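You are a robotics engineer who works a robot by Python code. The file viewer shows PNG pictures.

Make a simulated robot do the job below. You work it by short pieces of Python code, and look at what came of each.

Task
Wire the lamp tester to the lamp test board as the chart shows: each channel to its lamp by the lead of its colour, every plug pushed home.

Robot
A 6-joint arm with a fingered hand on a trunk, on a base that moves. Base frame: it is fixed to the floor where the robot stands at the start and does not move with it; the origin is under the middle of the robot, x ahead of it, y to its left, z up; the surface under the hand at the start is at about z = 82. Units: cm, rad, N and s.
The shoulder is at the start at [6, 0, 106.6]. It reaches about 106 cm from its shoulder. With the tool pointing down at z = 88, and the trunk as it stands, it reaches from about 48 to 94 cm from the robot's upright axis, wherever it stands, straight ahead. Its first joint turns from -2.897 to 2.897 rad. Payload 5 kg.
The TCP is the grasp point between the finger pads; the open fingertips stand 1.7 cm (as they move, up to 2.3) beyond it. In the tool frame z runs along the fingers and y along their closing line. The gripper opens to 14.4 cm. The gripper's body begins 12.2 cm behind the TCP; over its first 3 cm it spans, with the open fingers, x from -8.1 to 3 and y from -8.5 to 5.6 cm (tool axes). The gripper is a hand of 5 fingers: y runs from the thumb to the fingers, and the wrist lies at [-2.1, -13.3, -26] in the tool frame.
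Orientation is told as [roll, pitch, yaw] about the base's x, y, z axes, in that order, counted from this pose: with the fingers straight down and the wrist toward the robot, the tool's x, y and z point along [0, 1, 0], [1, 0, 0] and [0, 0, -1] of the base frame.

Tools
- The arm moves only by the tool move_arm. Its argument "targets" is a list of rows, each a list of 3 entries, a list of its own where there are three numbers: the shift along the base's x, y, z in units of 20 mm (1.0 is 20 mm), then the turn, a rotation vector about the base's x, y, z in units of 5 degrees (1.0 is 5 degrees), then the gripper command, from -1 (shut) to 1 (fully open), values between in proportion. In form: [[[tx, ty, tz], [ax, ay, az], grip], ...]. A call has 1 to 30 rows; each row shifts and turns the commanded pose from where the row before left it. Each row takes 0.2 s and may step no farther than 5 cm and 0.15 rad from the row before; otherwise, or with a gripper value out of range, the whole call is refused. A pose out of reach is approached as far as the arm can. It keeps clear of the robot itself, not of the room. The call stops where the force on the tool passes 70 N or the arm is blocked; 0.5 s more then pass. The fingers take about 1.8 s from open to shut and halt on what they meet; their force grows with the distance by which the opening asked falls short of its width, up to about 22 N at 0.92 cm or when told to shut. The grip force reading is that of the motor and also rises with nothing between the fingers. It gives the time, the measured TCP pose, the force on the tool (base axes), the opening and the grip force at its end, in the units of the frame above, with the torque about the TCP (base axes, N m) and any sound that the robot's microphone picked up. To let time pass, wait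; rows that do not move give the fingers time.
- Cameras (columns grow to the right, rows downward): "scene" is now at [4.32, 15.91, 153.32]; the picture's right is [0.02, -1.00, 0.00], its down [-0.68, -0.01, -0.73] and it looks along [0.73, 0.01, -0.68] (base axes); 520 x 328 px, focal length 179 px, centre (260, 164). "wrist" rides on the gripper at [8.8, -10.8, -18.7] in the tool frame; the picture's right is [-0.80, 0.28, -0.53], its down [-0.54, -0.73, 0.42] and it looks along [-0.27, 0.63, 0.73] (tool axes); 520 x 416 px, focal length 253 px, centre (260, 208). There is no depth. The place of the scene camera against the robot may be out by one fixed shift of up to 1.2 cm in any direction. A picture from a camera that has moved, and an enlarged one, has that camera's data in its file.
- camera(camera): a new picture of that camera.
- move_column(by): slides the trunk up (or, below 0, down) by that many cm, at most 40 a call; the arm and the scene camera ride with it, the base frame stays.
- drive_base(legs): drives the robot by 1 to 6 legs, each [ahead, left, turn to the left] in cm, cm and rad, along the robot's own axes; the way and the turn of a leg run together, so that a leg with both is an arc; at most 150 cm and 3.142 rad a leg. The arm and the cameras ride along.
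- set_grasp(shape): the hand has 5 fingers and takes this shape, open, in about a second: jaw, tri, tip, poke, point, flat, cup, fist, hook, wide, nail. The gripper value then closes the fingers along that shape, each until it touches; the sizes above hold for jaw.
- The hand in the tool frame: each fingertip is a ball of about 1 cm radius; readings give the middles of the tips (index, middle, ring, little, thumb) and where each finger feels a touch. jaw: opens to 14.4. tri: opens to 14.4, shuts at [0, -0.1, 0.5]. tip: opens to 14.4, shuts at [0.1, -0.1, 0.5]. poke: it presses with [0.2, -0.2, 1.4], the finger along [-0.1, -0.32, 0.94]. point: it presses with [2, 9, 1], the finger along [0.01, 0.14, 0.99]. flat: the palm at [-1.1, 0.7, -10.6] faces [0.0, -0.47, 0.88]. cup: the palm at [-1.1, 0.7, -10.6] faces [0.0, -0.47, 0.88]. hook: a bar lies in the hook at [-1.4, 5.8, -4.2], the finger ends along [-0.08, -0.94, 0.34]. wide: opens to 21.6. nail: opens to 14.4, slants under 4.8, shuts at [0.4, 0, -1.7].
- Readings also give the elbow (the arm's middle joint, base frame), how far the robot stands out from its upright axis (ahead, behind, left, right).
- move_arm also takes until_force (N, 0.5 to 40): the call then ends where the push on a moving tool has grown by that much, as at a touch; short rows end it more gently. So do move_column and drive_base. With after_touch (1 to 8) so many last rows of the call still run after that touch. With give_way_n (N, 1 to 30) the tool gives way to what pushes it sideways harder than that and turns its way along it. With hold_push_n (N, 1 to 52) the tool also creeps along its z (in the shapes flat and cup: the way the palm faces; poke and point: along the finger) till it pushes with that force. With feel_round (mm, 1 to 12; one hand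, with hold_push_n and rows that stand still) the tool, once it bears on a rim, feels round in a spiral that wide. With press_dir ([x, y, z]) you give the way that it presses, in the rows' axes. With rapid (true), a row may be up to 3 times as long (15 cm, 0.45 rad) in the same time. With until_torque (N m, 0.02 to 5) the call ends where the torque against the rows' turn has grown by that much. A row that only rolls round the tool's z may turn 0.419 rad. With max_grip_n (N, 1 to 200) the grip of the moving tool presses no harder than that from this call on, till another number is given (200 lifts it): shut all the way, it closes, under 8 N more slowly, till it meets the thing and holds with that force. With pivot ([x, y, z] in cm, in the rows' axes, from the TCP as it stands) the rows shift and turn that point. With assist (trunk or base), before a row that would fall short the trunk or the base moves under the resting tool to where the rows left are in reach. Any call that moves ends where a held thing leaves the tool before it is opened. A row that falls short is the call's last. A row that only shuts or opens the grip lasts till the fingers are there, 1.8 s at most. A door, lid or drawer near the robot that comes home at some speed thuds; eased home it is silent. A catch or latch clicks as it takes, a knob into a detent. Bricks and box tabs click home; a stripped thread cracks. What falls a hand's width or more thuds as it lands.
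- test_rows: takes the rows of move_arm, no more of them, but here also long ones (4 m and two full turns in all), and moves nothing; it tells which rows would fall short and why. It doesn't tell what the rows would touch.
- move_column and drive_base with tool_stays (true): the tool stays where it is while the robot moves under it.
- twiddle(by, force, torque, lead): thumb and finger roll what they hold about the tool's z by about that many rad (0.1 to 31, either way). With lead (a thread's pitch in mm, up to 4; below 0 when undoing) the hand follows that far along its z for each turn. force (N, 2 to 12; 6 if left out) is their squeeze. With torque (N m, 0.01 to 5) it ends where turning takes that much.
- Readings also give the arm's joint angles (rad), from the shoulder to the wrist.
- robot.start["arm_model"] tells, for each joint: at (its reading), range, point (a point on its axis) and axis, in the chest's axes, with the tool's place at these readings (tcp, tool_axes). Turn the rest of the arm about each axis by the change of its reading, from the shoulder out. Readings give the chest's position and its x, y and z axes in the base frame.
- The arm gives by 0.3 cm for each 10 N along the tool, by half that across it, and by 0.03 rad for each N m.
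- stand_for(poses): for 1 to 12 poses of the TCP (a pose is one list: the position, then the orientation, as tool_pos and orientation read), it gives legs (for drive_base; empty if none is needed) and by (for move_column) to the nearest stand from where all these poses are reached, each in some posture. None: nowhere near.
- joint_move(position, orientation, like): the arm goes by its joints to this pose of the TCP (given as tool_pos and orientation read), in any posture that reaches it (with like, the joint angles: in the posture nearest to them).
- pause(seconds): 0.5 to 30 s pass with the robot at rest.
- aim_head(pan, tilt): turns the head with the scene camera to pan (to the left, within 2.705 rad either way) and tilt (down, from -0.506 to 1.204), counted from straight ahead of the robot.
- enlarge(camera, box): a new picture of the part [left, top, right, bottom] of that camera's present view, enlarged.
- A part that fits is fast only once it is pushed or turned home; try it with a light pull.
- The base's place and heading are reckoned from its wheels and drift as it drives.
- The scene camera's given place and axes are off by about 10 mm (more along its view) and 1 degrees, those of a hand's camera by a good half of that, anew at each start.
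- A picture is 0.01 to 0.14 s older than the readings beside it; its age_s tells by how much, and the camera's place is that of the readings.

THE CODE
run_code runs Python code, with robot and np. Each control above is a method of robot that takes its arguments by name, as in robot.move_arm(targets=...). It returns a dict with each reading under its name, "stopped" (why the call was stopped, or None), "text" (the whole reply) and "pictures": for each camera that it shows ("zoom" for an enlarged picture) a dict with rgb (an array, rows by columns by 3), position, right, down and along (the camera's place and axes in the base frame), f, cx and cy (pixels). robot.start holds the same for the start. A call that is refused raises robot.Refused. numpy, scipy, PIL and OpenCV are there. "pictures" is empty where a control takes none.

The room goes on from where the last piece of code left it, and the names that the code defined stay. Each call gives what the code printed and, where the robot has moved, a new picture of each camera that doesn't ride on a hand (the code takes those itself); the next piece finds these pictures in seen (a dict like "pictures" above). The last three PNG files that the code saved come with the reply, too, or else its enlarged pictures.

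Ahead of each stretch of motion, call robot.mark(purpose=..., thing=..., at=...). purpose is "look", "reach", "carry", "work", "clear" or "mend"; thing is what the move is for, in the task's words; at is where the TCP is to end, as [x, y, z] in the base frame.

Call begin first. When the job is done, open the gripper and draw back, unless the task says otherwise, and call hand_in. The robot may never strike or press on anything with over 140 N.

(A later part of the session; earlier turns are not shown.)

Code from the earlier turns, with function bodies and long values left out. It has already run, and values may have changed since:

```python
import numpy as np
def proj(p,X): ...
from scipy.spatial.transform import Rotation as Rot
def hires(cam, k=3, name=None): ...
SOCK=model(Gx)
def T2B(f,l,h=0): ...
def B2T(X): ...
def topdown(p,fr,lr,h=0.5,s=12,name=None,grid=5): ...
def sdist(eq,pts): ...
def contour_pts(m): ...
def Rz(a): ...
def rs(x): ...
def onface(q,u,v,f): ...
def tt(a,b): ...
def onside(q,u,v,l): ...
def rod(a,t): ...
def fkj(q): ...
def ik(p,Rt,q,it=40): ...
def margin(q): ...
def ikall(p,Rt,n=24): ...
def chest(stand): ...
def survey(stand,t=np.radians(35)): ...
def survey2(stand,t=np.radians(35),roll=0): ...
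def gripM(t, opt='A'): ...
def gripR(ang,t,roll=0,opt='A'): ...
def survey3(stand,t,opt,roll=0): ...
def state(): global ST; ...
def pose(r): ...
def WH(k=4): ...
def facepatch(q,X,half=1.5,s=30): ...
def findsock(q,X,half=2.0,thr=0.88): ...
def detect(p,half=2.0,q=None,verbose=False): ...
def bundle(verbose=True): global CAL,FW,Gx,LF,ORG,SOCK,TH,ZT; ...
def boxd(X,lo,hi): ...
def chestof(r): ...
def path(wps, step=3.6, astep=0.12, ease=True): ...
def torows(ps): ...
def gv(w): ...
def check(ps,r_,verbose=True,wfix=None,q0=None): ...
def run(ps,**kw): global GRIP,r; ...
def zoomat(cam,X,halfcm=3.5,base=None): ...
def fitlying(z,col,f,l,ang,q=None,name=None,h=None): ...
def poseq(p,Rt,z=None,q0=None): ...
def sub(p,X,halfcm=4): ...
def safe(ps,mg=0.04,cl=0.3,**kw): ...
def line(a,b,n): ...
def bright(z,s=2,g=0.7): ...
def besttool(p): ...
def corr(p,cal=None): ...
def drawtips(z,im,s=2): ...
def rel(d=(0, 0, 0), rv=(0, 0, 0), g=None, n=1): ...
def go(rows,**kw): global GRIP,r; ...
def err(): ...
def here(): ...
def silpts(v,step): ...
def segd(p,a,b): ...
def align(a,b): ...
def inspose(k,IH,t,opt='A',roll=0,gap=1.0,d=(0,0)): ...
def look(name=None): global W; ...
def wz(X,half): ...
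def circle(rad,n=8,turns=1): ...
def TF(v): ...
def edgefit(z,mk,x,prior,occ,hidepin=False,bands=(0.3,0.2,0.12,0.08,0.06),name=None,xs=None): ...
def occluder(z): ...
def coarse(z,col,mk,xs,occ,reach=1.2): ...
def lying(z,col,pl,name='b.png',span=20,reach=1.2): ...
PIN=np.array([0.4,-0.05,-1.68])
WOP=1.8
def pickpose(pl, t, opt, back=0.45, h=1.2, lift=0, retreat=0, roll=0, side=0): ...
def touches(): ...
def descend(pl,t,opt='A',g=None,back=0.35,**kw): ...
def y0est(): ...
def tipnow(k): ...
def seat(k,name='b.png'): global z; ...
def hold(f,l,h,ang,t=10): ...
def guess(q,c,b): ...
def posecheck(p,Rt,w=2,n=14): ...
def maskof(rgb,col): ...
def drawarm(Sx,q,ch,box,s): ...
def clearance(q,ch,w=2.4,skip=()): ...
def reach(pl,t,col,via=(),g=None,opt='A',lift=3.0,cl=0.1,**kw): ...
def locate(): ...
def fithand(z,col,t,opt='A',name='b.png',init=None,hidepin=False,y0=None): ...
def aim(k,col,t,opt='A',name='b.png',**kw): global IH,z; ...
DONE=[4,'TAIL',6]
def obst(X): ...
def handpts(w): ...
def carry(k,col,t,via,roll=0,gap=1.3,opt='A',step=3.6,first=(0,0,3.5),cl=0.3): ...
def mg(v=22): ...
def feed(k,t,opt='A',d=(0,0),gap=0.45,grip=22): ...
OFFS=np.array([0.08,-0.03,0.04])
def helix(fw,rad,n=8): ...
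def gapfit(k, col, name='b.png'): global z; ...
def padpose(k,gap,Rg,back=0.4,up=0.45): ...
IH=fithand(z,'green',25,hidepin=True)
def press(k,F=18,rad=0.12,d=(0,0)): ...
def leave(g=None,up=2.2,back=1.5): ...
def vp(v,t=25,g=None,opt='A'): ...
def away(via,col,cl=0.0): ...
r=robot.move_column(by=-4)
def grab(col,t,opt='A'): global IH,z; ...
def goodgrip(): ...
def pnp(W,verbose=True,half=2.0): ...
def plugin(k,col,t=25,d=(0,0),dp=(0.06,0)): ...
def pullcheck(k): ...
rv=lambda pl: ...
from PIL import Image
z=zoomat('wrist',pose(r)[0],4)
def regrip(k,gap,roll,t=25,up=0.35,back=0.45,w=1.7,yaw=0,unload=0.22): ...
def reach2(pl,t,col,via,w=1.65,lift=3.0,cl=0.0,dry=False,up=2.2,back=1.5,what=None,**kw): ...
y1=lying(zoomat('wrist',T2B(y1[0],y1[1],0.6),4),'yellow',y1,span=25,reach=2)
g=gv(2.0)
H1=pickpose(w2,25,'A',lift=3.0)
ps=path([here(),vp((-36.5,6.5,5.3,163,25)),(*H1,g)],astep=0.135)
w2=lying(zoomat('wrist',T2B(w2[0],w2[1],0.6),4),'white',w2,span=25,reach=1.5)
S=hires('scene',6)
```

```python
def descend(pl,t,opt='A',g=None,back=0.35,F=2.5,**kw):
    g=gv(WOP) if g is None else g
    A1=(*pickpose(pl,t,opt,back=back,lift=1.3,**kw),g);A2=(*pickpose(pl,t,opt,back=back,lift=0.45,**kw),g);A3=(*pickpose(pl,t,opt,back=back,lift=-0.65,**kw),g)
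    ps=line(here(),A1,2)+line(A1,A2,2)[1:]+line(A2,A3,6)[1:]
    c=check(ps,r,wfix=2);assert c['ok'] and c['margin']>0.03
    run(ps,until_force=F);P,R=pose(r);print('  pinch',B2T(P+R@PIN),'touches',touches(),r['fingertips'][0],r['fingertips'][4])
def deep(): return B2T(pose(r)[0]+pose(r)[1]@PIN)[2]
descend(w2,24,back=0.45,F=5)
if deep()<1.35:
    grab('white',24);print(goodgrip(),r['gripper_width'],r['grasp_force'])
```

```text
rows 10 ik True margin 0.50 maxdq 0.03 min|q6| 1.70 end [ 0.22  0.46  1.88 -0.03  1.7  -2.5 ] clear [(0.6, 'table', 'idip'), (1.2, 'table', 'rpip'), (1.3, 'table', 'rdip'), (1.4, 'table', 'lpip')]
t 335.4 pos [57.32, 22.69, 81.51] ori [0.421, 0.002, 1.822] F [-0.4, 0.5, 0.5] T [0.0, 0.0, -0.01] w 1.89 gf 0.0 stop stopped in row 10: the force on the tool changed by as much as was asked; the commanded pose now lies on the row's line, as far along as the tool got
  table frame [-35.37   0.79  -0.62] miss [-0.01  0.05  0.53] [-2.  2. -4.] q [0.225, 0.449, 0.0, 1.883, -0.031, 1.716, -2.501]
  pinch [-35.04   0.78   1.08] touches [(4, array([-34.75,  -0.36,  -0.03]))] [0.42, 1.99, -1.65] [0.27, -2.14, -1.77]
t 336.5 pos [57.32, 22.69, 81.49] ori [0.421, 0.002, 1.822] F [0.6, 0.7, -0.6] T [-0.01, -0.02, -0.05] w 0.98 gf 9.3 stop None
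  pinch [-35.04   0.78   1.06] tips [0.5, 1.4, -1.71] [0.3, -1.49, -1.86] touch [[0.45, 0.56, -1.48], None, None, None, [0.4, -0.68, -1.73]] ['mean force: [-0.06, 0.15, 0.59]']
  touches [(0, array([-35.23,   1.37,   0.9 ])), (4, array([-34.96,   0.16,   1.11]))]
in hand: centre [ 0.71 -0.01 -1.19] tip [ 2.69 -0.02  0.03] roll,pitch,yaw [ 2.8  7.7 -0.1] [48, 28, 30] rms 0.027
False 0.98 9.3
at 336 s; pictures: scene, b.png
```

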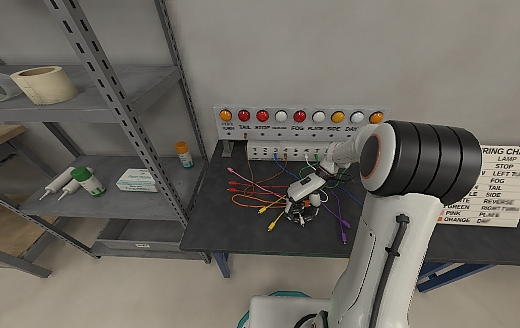

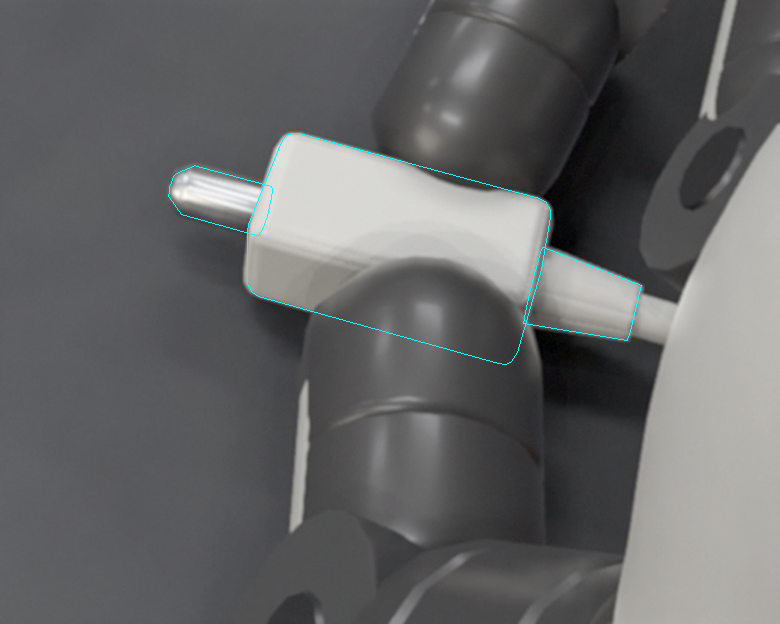

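```python
via=[(-33,4,9,155,20,4),(-28,7,13,115,10,15),(-21,9,16,70,5,20),(-13,9,17,28,14,14),(-7,8.6,15.5,5,26,9)]
carry('REVERSE','white',24,via,roll=8,gap=2.3,first=(0,0,3.5),cl=0.2)
```

```text
rows 32 ik True margin 0.50 maxdq 0.21 min|q6| 1.04 end [-0.32  0.5   1.47 -1.13  1.22  2.16] clear [(1.1, 'table', 'idip'), (1.7, 'table', 'rpip'), (1.8, 'table', 'rdip'), (1.9, 'table', 'lpip')]
  at home: closed [(0.9, 'board', 'itip'), (1.1, 'board', 'ttip')] open [(0.9, 'board', 'itip'), (1.1, 'board', 'ttip')] margin 0.90
t 344.0 pos [91.72, 35.91, 93.8] ori [0.545, 0.141, -1.43] F [-0.4, 0.1, -1.0] T [-0.02, -0.02, -0.02] w 0.79 gf 9.1 stop None
  table frame [ 0.6   8.81 11.67] miss [0.21 0.07 0.04] [ 0.  8. -3.] q [-0.318, 0.504, 0.0, 1.459, -1.119, 1.227, 2.147]
  touch [[0.45, 0.58, -1.61], None, None, None, [0.37, -0.7, -1.66]]
pnp [2, 'STOP', 'FOG', 'PLATE', 'DAY'] shift [ 0.05 -0.11  0.03] rot [ 0.1 -0.2  1. ] rms 0.45
in hand: centre [ 0.72 -0.04 -1.06] tip [ 2.83 -0.22 -0.11] roll,pitch,yaw [0.8 0.4 4.3] [49, 26, 32] rms 0.015
pin tip from socket (f,l,h) [-1.97  0.15  0.3 ] axis yaw 3.0 pitch 7.4
at 344 s; pictures: scene, a.png, b.png
```

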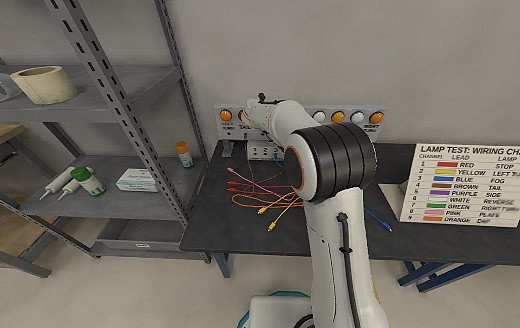

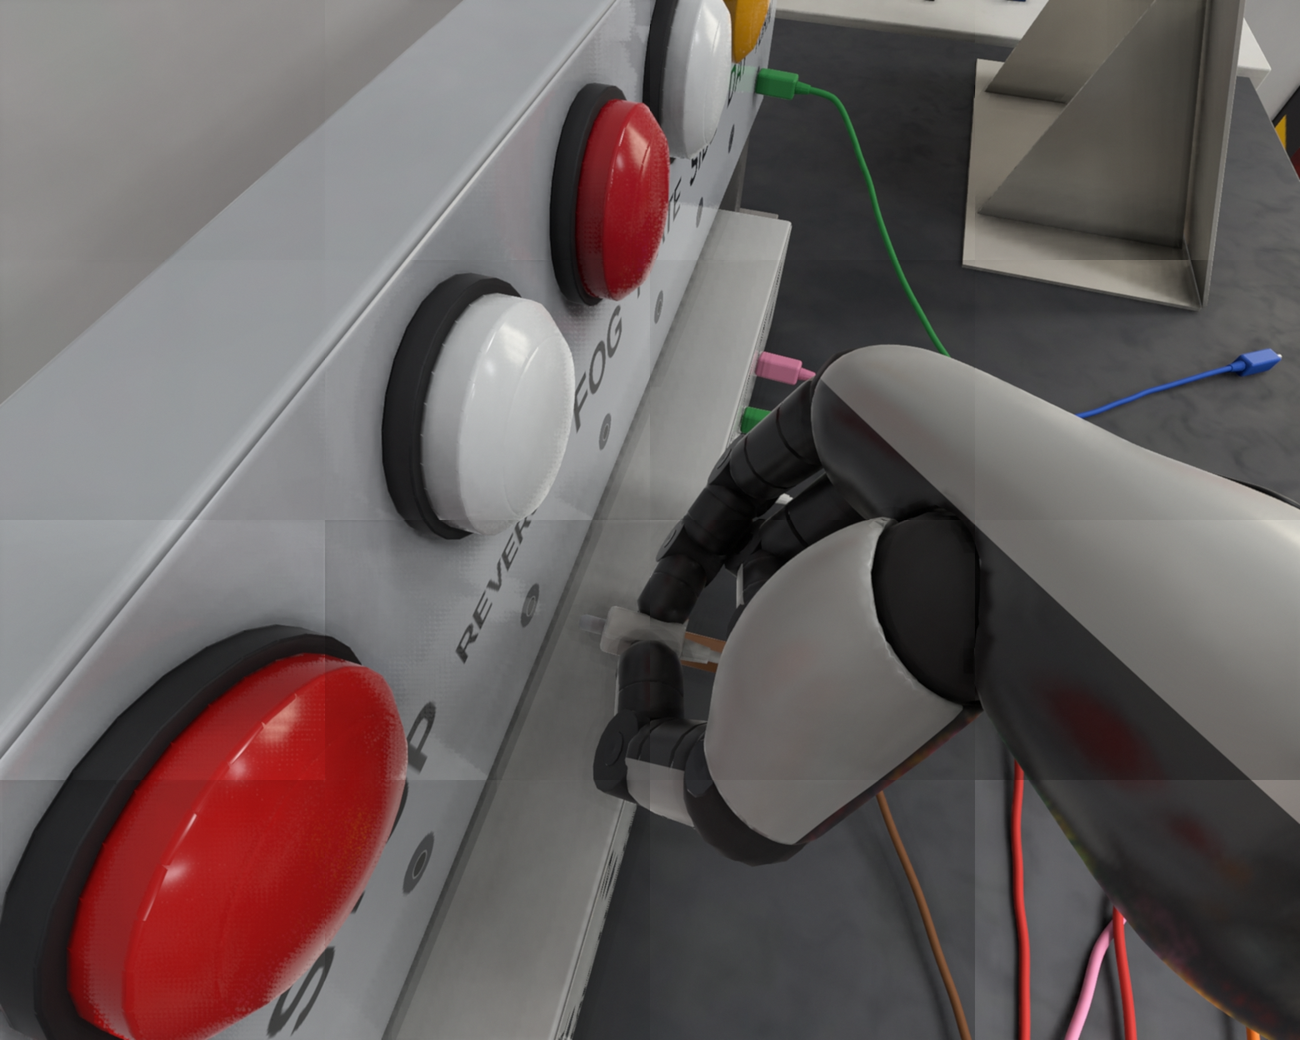

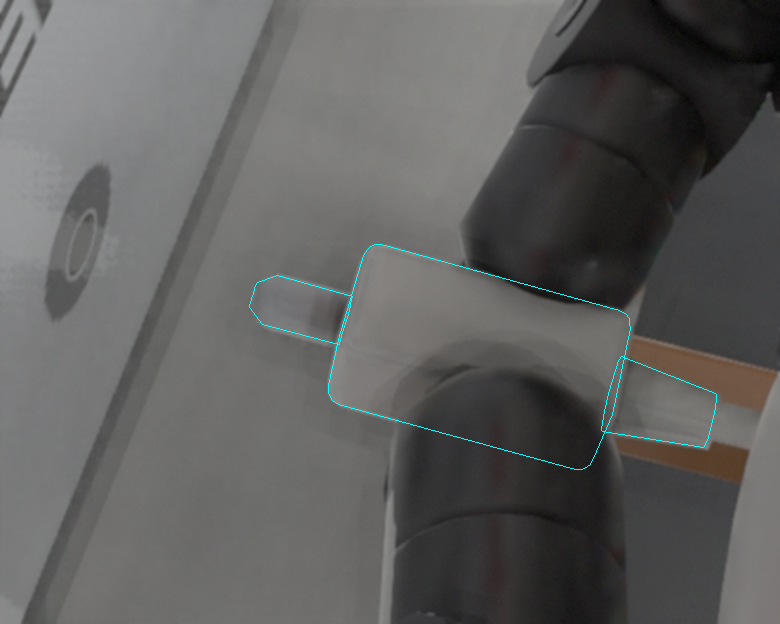

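```python
def pitchscan(z,col,t,IH,ps=(-3,0,3,6,9)):
    P,R=besttool(z);Rn=gripM(np.radians(t),'A').T;y0=y0est()
    C0=np.array([0.4,y0,-1.65])+Rn@np.array([0.4,0,-0.8]);mt=lambda x:(C0+x[:3],Rn@Rot.from_rotvec(x[3:]).as_matrix())
    mk=lambda x:(P+R@mt(x)[0],R@mt(x)[1]);occ=occluder(z)
    for p in ps:
        pr=lambda x:np.array([x[1]/0.006,x[3]/0.03,(x[4]-np.radians(p))/0.0003,x[5]/0.03])
        x0=IH['x'].copy();x0[4]=np.radians(p)
        x,n,rms=edgefit(z,mk,x0,pr,occ,False,xs=[1,1,1,.3,.3,.3]);C,Rp=mt(x)
        print(p,'centre',C,'tip',C+Rp[:,0]*2.325,np.degrees(x[3:]).round(1),n,'rms %.4f'%rms)
pitchscan(z,'white',24,IH)
a=np.array(z['rgb'],float);lo,hi=np.percentile(a[120:340,150:500],[2,99]);Image.fromarray(np.clip((a-lo)/(hi-lo)*255,0,255).astype('uint8')).resize((1300,1040),Image.LANCZOS).save('b.png')
```

```text
-3 centre [ 0.72 -0.04 -1.06] tip [ 2.87 -0.3  -0.24] [ 0.7 -3.   6.3] [47, 25, 31] rms 0.0146
0 centre [ 0.72 -0.04 -1.06] tip [ 2.84 -0.23 -0.12] [0.6 0.  4.5] [47, 26, 33] rms 0.0140
3 centre [ 0.72 -0.04 -1.06] tip [ 2.79 -0.16 -0.01] [1.8 3.  2.9] [47, 27, 31] rms 0.0148
6 centre [ 0.72 -0.04 -1.06] tip [ 2.73 -0.09  0.1 ] [2.5 6.  1. ] [48, 26, 30] rms 0.0163
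9 centre [ 0.72 -0.04 -1.06] tip [ 2.67 -0.02  0.21] [ 3.   9.  -0.8] [47, 27, 29] rms 0.0187
at 344 s; pictures: b.png
```

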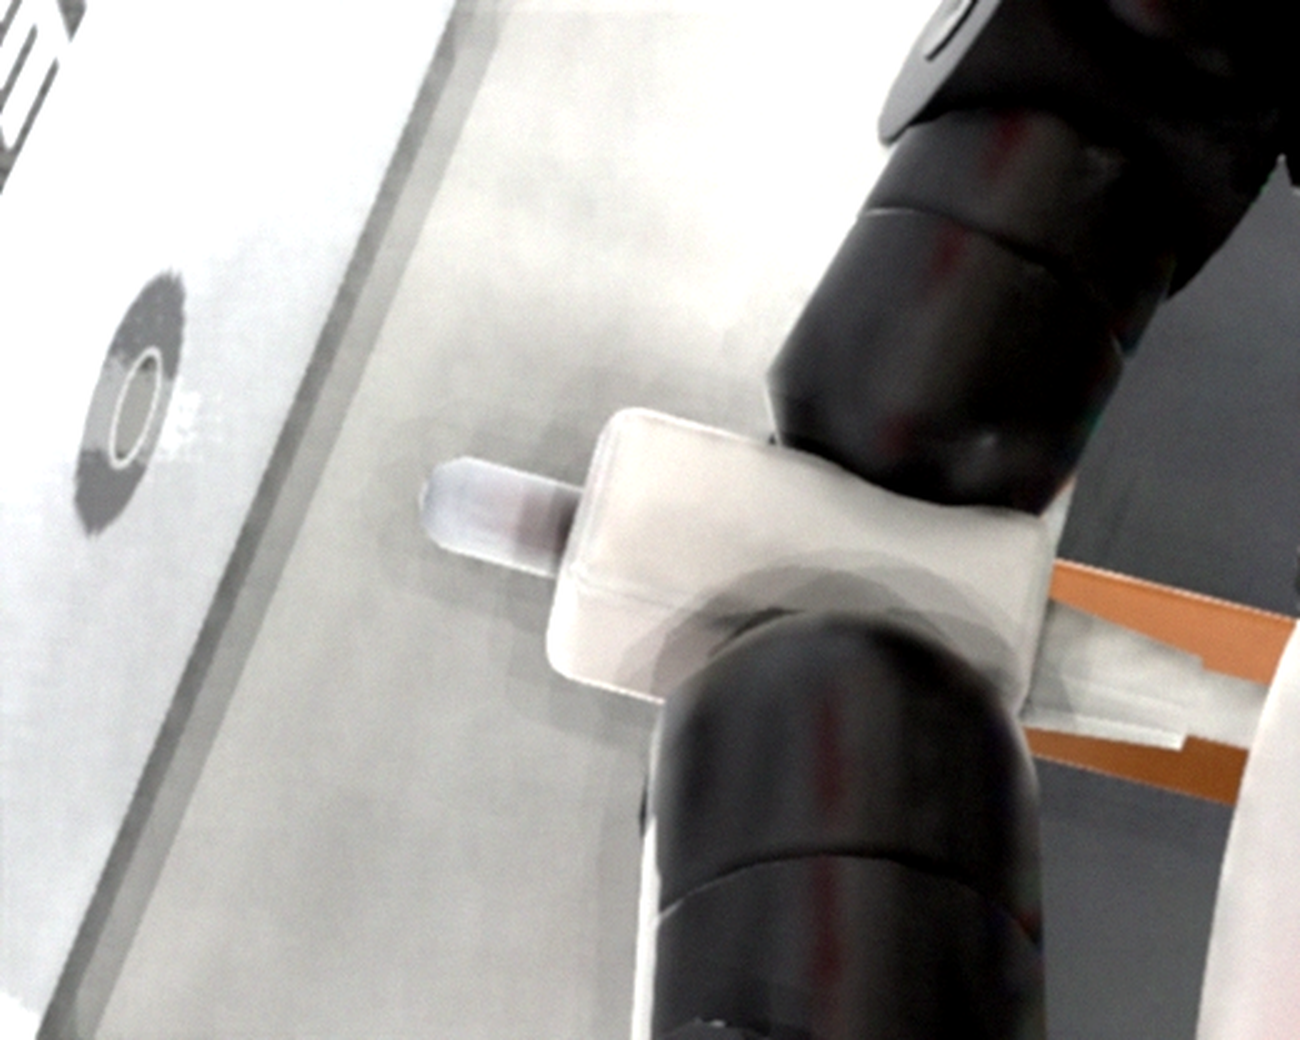

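```python
def setpitch(IH,t,p,yaw):
    Rn=gripM(np.radians(t),'A').T;x=IH['x'].copy();x[4]=np.radians(p);x[5]=np.radians(yaw);Rp=Rn@Rot.from_rotvec(x[3:]).as_matrix()
    return dict(IH,x=x,R=Rp,tip=IH['C']+Rp[:,0]*2.325)
IH=setpitch(IH,24,1.8,3.5)
plugin('REVERSE','white',24)
```

```text
t 346.9 pos [93.78, 36.18, 93.87] ori [0.443, 0.13, -1.479] F [1.6, -1.0, 0.0] T [-0.03, -0.01, -0.01] w 0.65 gf 22.0 stop stopped in row 11: the force on the tool changed by as much as was asked; the commanded pose now lies on the row's line, as far along as the tool got
  pinch [ 2.31  8.63 13.42] tips [0.48, 1.3, -1.52] [0.43, -1.52, -1.79] touch [[0.38, 0.72, -1.19], None, None, None, [0.24, -0.54, -1.45]] []
  tip at [0.28 0.04 0.04] F [ 1.44 -1.22  0.  ]
t 349.9 pos [94.97, 36.59, 93.64] ori [0.442, 0.132, -1.483] F [-12.1, -0.2, -2.8] T [-0.01, -0.14, -0.03] w 0.66 gf 21.7 stop None
  pinch [ 3.55  8.86 13.19] tips [0.49, 1.29, -1.6] [0.21, -1.26, -1.87] touch [[0.59, 0.73, -1.38], None, None, None, [0.29, -0.51, -1.74]] ['mean force: [-12.09, -1.47, -1.8]', 'heard: snap']
  tip at [ 1.52  0.25 -0.19] F [-12.     1.58  -2.8 ] SNAP
t 351.1 pos [94.85, 36.53, 93.52] ori [0.438, 0.131, -1.479] F [3.9, 3.2, -4.4] T [-0.02, 0.12, 0.05] w 0.54 gf 22.5 stop None
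  pinch [ 3.43  8.82 13.08] tips [0.49, 1.29, -1.6] [0.34, -1.39, -1.96] touch [[0.53, 0.73, -1.35], None, None, None, [0.49, -0.63, -1.91]] ['mean force: [0.32, 1.73, -3.44]']
  pull [ 4.33  2.59 -4.4 ] moved [-0.13 -0.04 -0.12]
pnp: no sockets
  gap 0.21 roll,pitch,yaw [-1.7  0.2  0.7] [41, 27, 0] rms 0.013
at 351 s; pictures: scene, b.png
```

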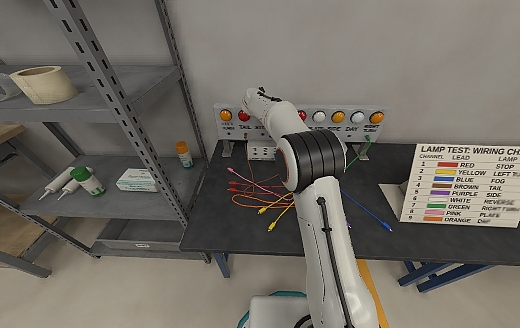

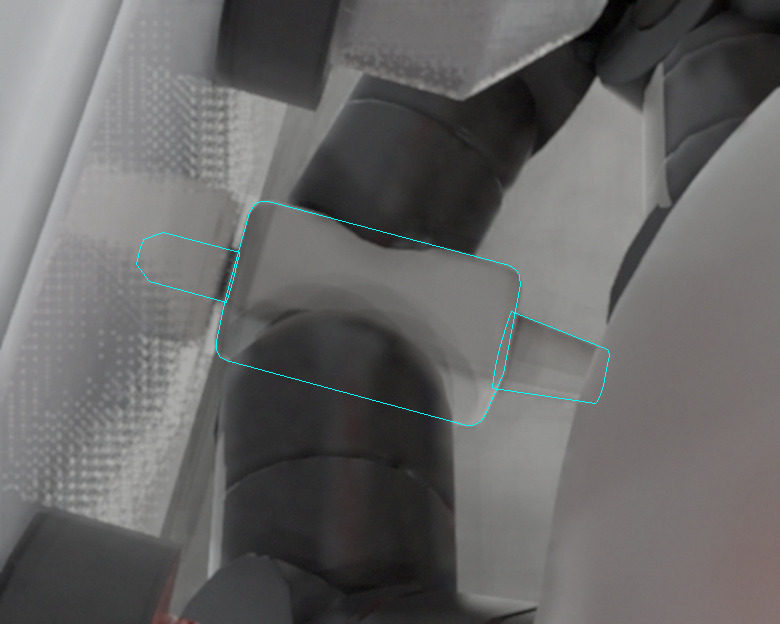

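```python
print(DONE)
S=hires('scene',6)
reach2(y1,25,'yellow',[(-8,10,18,12,18,10),(-18,11,16,52,5,18),(-28,11.5,12,100,8,18),(-34.7,12,8,132,19,7)],w=1.8,up=2.0,back=2.0)
y1=lying(zoomat('wrist',T2B(y1[0],y1[1],0.6),4),'yellow',y1,span=25,reach=2)
S=hires('scene',6);topdown(S,(-50,8),(-45,45),s=14,name='s.png')
```

```text
[4, 'TAIL', 6, 7, 'RIGHT', 8, 3, 'REVERSE']
rows 26 ik True margin 0.25 maxdq 0.25 min|q6| 0.96 end [ 0.17  0.07  2.32  0.56  1.25 -1.94] clear [(0.2, 'plug', 'itip'), (0.5, 'plug', 'mdip'), (0.5, 'plug', 'ttip'), (0.6, 'board', 'ttip')]
t 358.4 pos [52.83, 33.25, 85.01] ori [0.438, 0.002, 1.139] F [-0.3, -0.4, -0.6] T [0.02, 0.02, 0.02] w 2.02 gf 0.0 stop None
  table frame [-38.26  11.9    2.88] miss [-0.09 -0.37  0.37] [-1.  2.  2.] q [0.175, 0.066, 0.0, 2.314, 0.546, 1.264, -1.932]
pnp [1, 'LEFT'] shift [ 0.14 -0.03  0.09] rot [-0.1 -0.3 -0.3] rms 0.24
yellow lies at [-38.18  12.17] angle 144.8 [43, 15, 26] rms 0.025
at 358 s; pictures: scene, a.png, b.png, s.png
```

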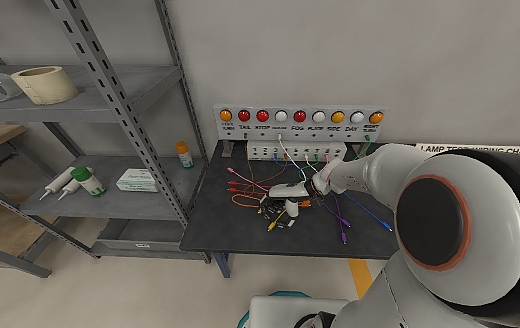

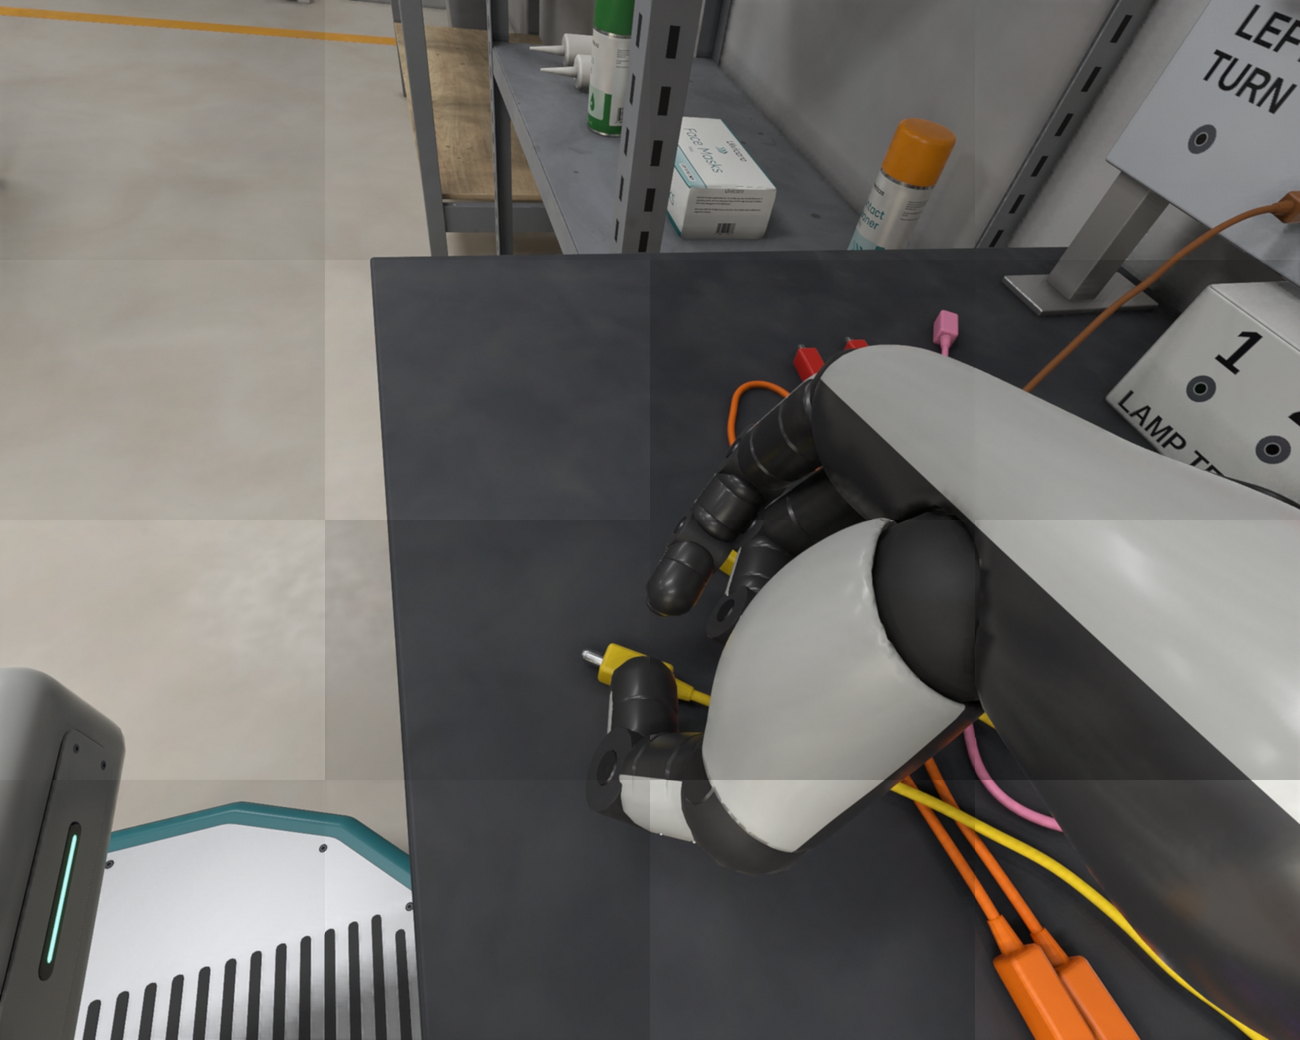

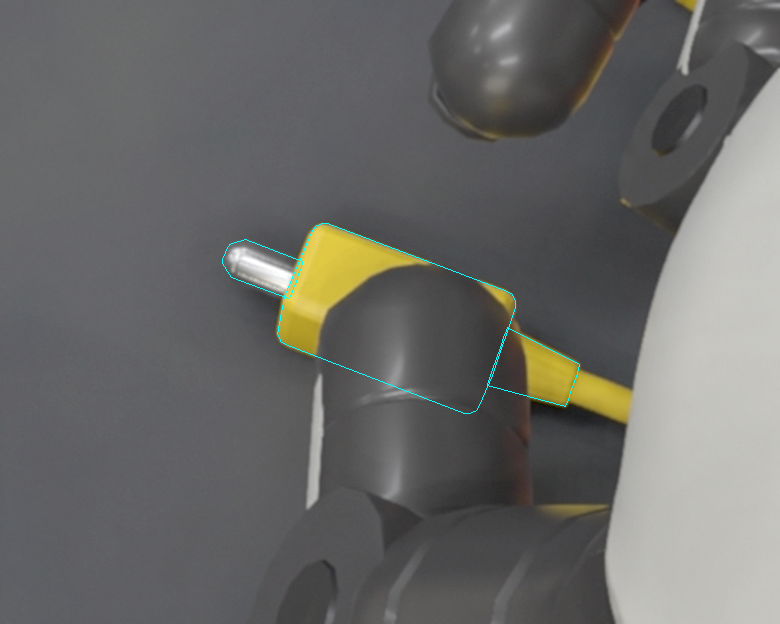

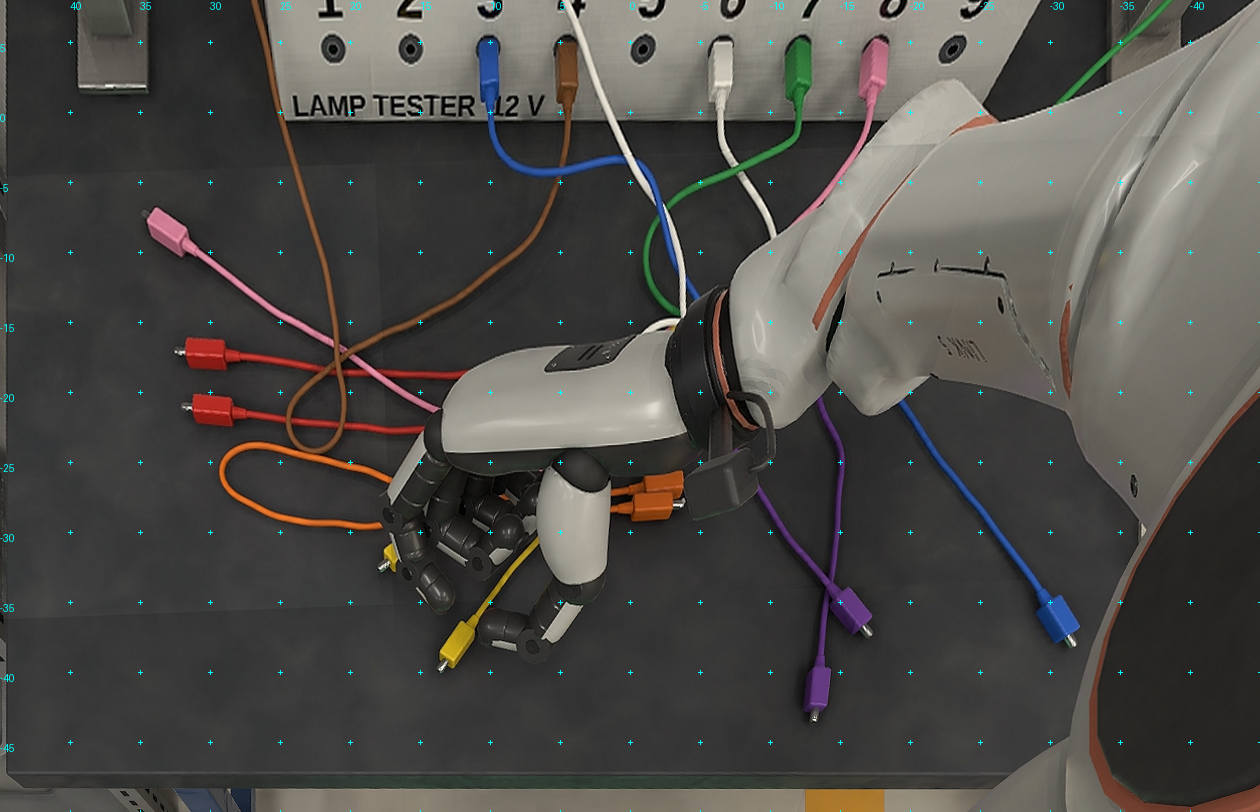

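```python
descend(y1,23,back=0.45,F=4)
if deep()<1.35:
    grab('yellow',23);print(goodgrip(),r['gripper_width'],r['grasp_force'])
    for ro in (-12,-9,-6):
        A=inspose(2,IH,23,roll=ro,gap=-0.95);print(ro);posecheck(*A,w=1.6)
```

```text
rows 10 ik True margin 0.20 maxdq 0.05 min|q6| 1.12 end [ 0.16  0.12  2.36  0.67  1.12 -1.99] clear [(0.6, 'table', 'idip'), (1.3, 'table', 'rpip'), (1.4, 'table', 'rdip'), (1.5, 'table', 'mdip')]
t 361.2 pos [52.9, 33.68, 81.44] ori [0.402, 0.003, 1.102] F [0.3, -0.2, 0.3] T [0.0, -0.01, 0.02] w 1.92 gf 0.1 stop stopped in row 9: the force on the tool changed by as much as was asked; the commanded pose now lies on the row's line, as far along as the tool got
  table frame [-38.13  12.31  -0.69] miss [-0.14  0.18  0.47] [-2.  2. -3.] q [0.157, 0.106, 0.0, 2.367, 0.665, 1.126, -1.97]
  pinch [-37.92  12.11   1.02] touches [(0, array([-36.97,  13.07,  -0.22])), (4, array([-38.45,  11.06,  -0.17]))] [0.41, 1.97, -1.58] [0.29, -2.05, -1.74]
t 362.3 pos [52.93, 33.73, 81.46] ori [0.402, 0.003, 1.102] F [-0.9, 1.3, -0.8] T [0.01, 0.0, -0.03] w 0.99 gf 9.7 stop None
  pinch [-37.88  12.15   1.04] tips [0.54, 1.44, -1.7] [0.45, -1.46, -1.85] touch [[0.35, 0.6, -1.34], None, None, None, [0.28, -0.63, -1.68]] ['mean force: [0.2, 0.03, 1.42]']
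  touches [(0, array([-37.57,  12.73,   0.7 ])), (4, array([-38.12,  11.62,   0.99]))]
in hand: centre [ 0.5   0.03 -1.12] tip [2.51 0.02 0.04] roll,pitch,yaw [0.7 7.  0.2] [46, 32, 28] rms 0.026
False 0.99 9.7
-12
    [-0.53  0.79  1.34 -1.5   1.56  2.24] margin 0.76 [(0.8, 'plug', 'idip'), (0.8, 'tester', 'itip'), (0.9, 'tester', 'ttip')]
    [-0.53  0.79  1.34  2.56 -1.56  0.01] margin 0.31 [(0.8, 'plug', 'idip'), (0.8, 'tester', 'itip'), (0.9, 'tester', 'ttip')]
-9
    [-0.52  0.76  1.36 -1.45  1.5   2.26] margin 0.74 [(0.6, 'plug', 'idip'), (0.8, 'tester', 'itip'), (0.9, 'tester', 'ttip')]
    [-0.52  0.76  1.36  2.57 -1.5  -0.01] margin 0.29 [(0.6, 'plug', 'idip'), (0.8, 'tester', 'itip'), (0.9, 'tester', 'ttip')]
-6
    [-0.5   0.74  1.38 -1.4   1.45  2.28] margin 0.73 [(0.4, 'plug', 'idip'), (0.8, 'tester', 'itip'), (0.9, 'plug', 'imid')]
    [-0.5   0.74  1.38  2.58 -1.45 -0.03] margin 0.28 [(0.4, 'plug', 'idip'), (0.8, 'tester', 'itip'), (0.9, 'plug', 'imid')]
at 362 s; pictures: scene, b.png
```

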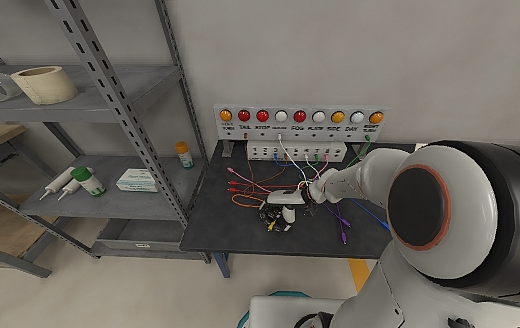

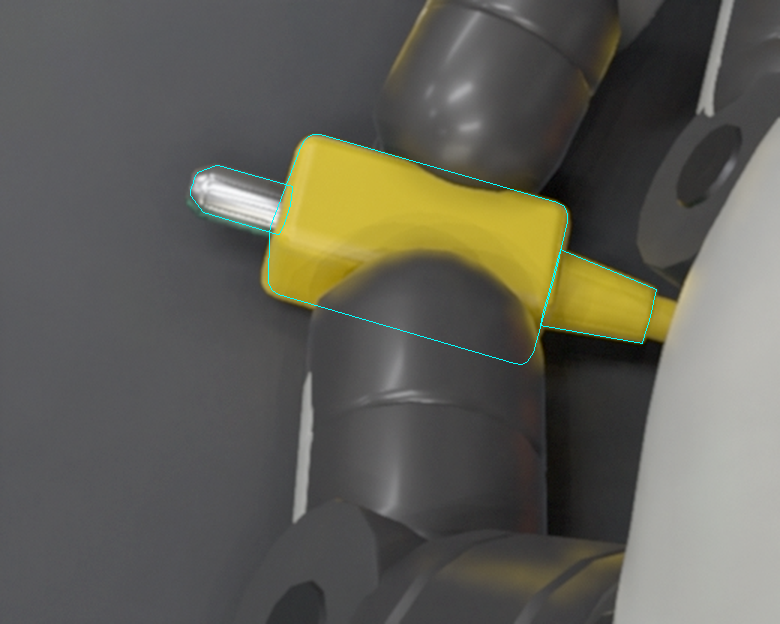

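```python
IH=setpitch(IH,23,0.5,2)
via=[(-34,12,9,128,17,8),(-27,12,12,88,5,20),(-20,13,12.5,44,6,16),(-12,15,10,8,18,0)]
carry(2,'yellow',23,via,roll=-9,gap=1.3,first=(0,0,3.5),cl=0.2)
```

```text
rows 27 ik True margin 0.20 maxdq 0.22 min|q6| 0.94 end [-0.52  0.77  1.32 -1.39  1.62  2.11] clear [(1.1, 'table', 'idip'), (1.3, 'plug', 'idip'), (1.8, 'table', 'rdip'), (1.8, 'table', 'rpip')]
  at home: closed [(0.8, 'tester', 'itip'), (0.8, 'tester', 'ttip')] open [(0.7, 'plug', 'idip'), (0.8, 'tester', 'itip')] margin 0.94
t 368.2 pos [86.65, 41.88, 85.06] ori [0.42, -0.16, -1.462] F [-0.6, -0.2, 0.2] T [-0.01, -0.02, 0.01] w 0.68 gf 8.8 stop None
  table frame [-3.54 15.46  2.93] miss [ 0.09  0.05 -0.14] [-3. -5. -3.] q [-0.52, 0.764, 0.0, 1.319, -1.395, 1.62, 2.119]
  touch [[0.24, 0.59, -1.3], None, None, None, [0.18, -0.65, -1.55]]
pnp [1, 2, 'STOP', 'FOG', 'PLATE'] shift [0.11 0.02 0.05] rot [ 2.5  1.8 -0.2] rms 1.31
in hand: centre [ 0.55 -0.04 -1.04] tip [ 2.69 -0.1  -0.13] roll,pitch,yaw [0.8 0.1 1.5] [46, 28, 35] rms 0.011
pin tip from socket (f,l,h) [-0.95  0.13 -0.14] axis yaw -0.6 pitch 0.7
at 368 s; pictures: scene, a.png, b.png
```

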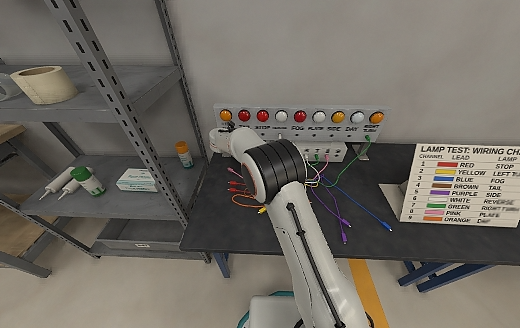

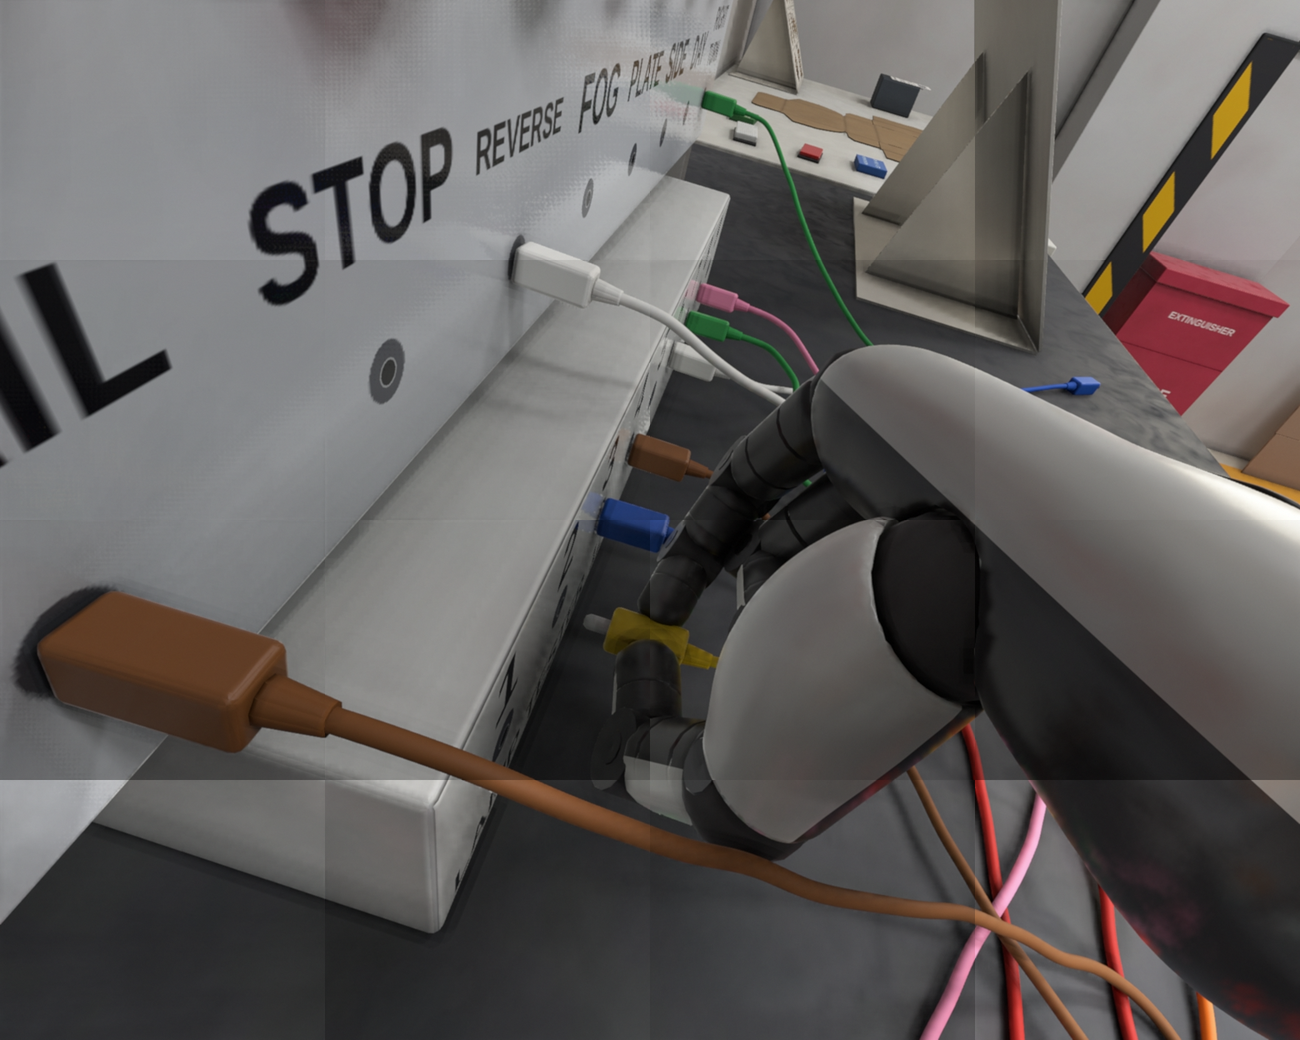

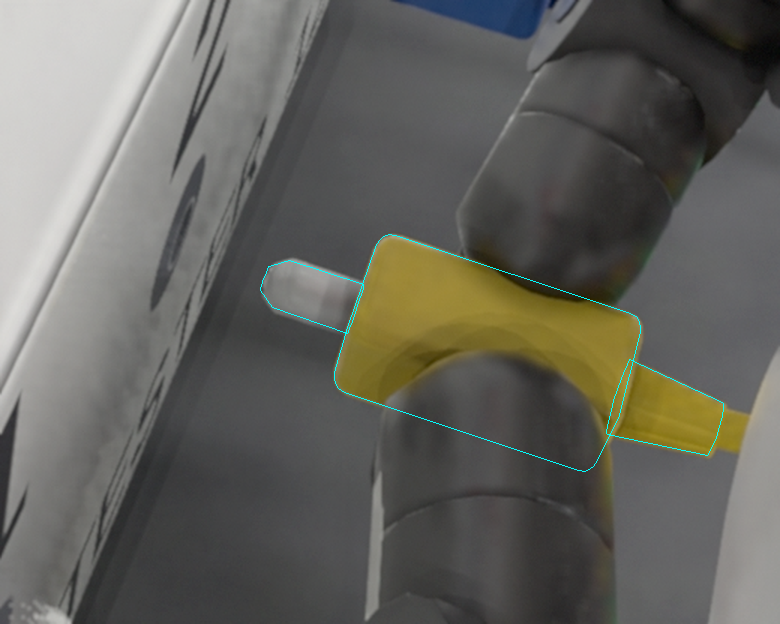

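```python
print('by arm',tipnow(2)+OFFS)
q=corr(z);print('socket predicted at',np.ravel(proj(q,SOCK[2]))*1.5)
```

```text
by arm [-1.05  0.04 -0.13]
socket predicted at [179.29 231.45]
at 368 s; pictures: none, as the robot has not moved
```

```python
plugin(2,'yellow',23,d=(0.04,0),dp=(0.04,-0.08))
```

```text
t 371.2 pos [87.96, 42.04, 85.23] ori [0.408, -0.161, -1.452] F [-0.7, 0.7, 0.7] T [-0.01, -0.03, 0.02] w 0.74 gf 22.3 stop stopped in row 10: the force on the tool changed by as much as was asked; the commanded pose now lies on the row's line, as far along as the tool got
  pinch [-2.51 15.76  4.77] tips [0.39, 1.27, -1.62] [0.33, -1.53, -1.84] touch [[0.07, 0.58, -1.2], None, None, None, [0.03, -0.71, -1.28]] []
  tip at [0.28 0.03 0.01] F [-0.59  0.8   0.7 ]
t 373.9 pos [88.74, 42.08, 85.13] ori [0.41, -0.16, -1.454] F [-16.2, -2.8, 2.0] T [0.04, -0.2, -0.02] w 0.86 gf 21.3 stop None
  pinch [-1.73 15.68  4.67] tips [0.43, 1.35, -1.59] [0.21, -1.56, -1.9] touch [[0.08, 0.66, -1.18], None, None, None, [-0.02, -0.54, -1.33]] ['mean force: [-15.47, -2.83, 2.7]', 'heard: snap']
  tip at [ 1.06 -0.05 -0.09] F [-16.44  -0.39   2.  ] SNAP
t 375.1 pos [88.6, 42.11, 85.1] ori [0.406, -0.161, -1.447] F [5.5, 1.1, 0.4] T [-0.08, 0.07, 0.04] w 0.68 gf 21.7 stop None
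  pinch [-1.86 15.73  4.64] tips [0.49, 1.28, -1.64] [0.47, -1.45, -1.79] touch [[0.17, 0.61, -1.18], None, None, None, [0.36, -0.71, -1.4]] ['mean force: [-0.27, 0.61, 1.06]']
  pull [5.6  0.28 0.4 ] moved [-0.13  0.05 -0.03]
pnp ['STOP', 'FOG'] shift [0.16 0.01 0.12] rot [-0.3  0.  -0.6] rms 0.17
  gap 0.04 roll,pitch,yaw [ 2.5  0.4 -1.8] [44, 32, 0] rms 0.010
at 375 s; pictures: scene, b.png
```

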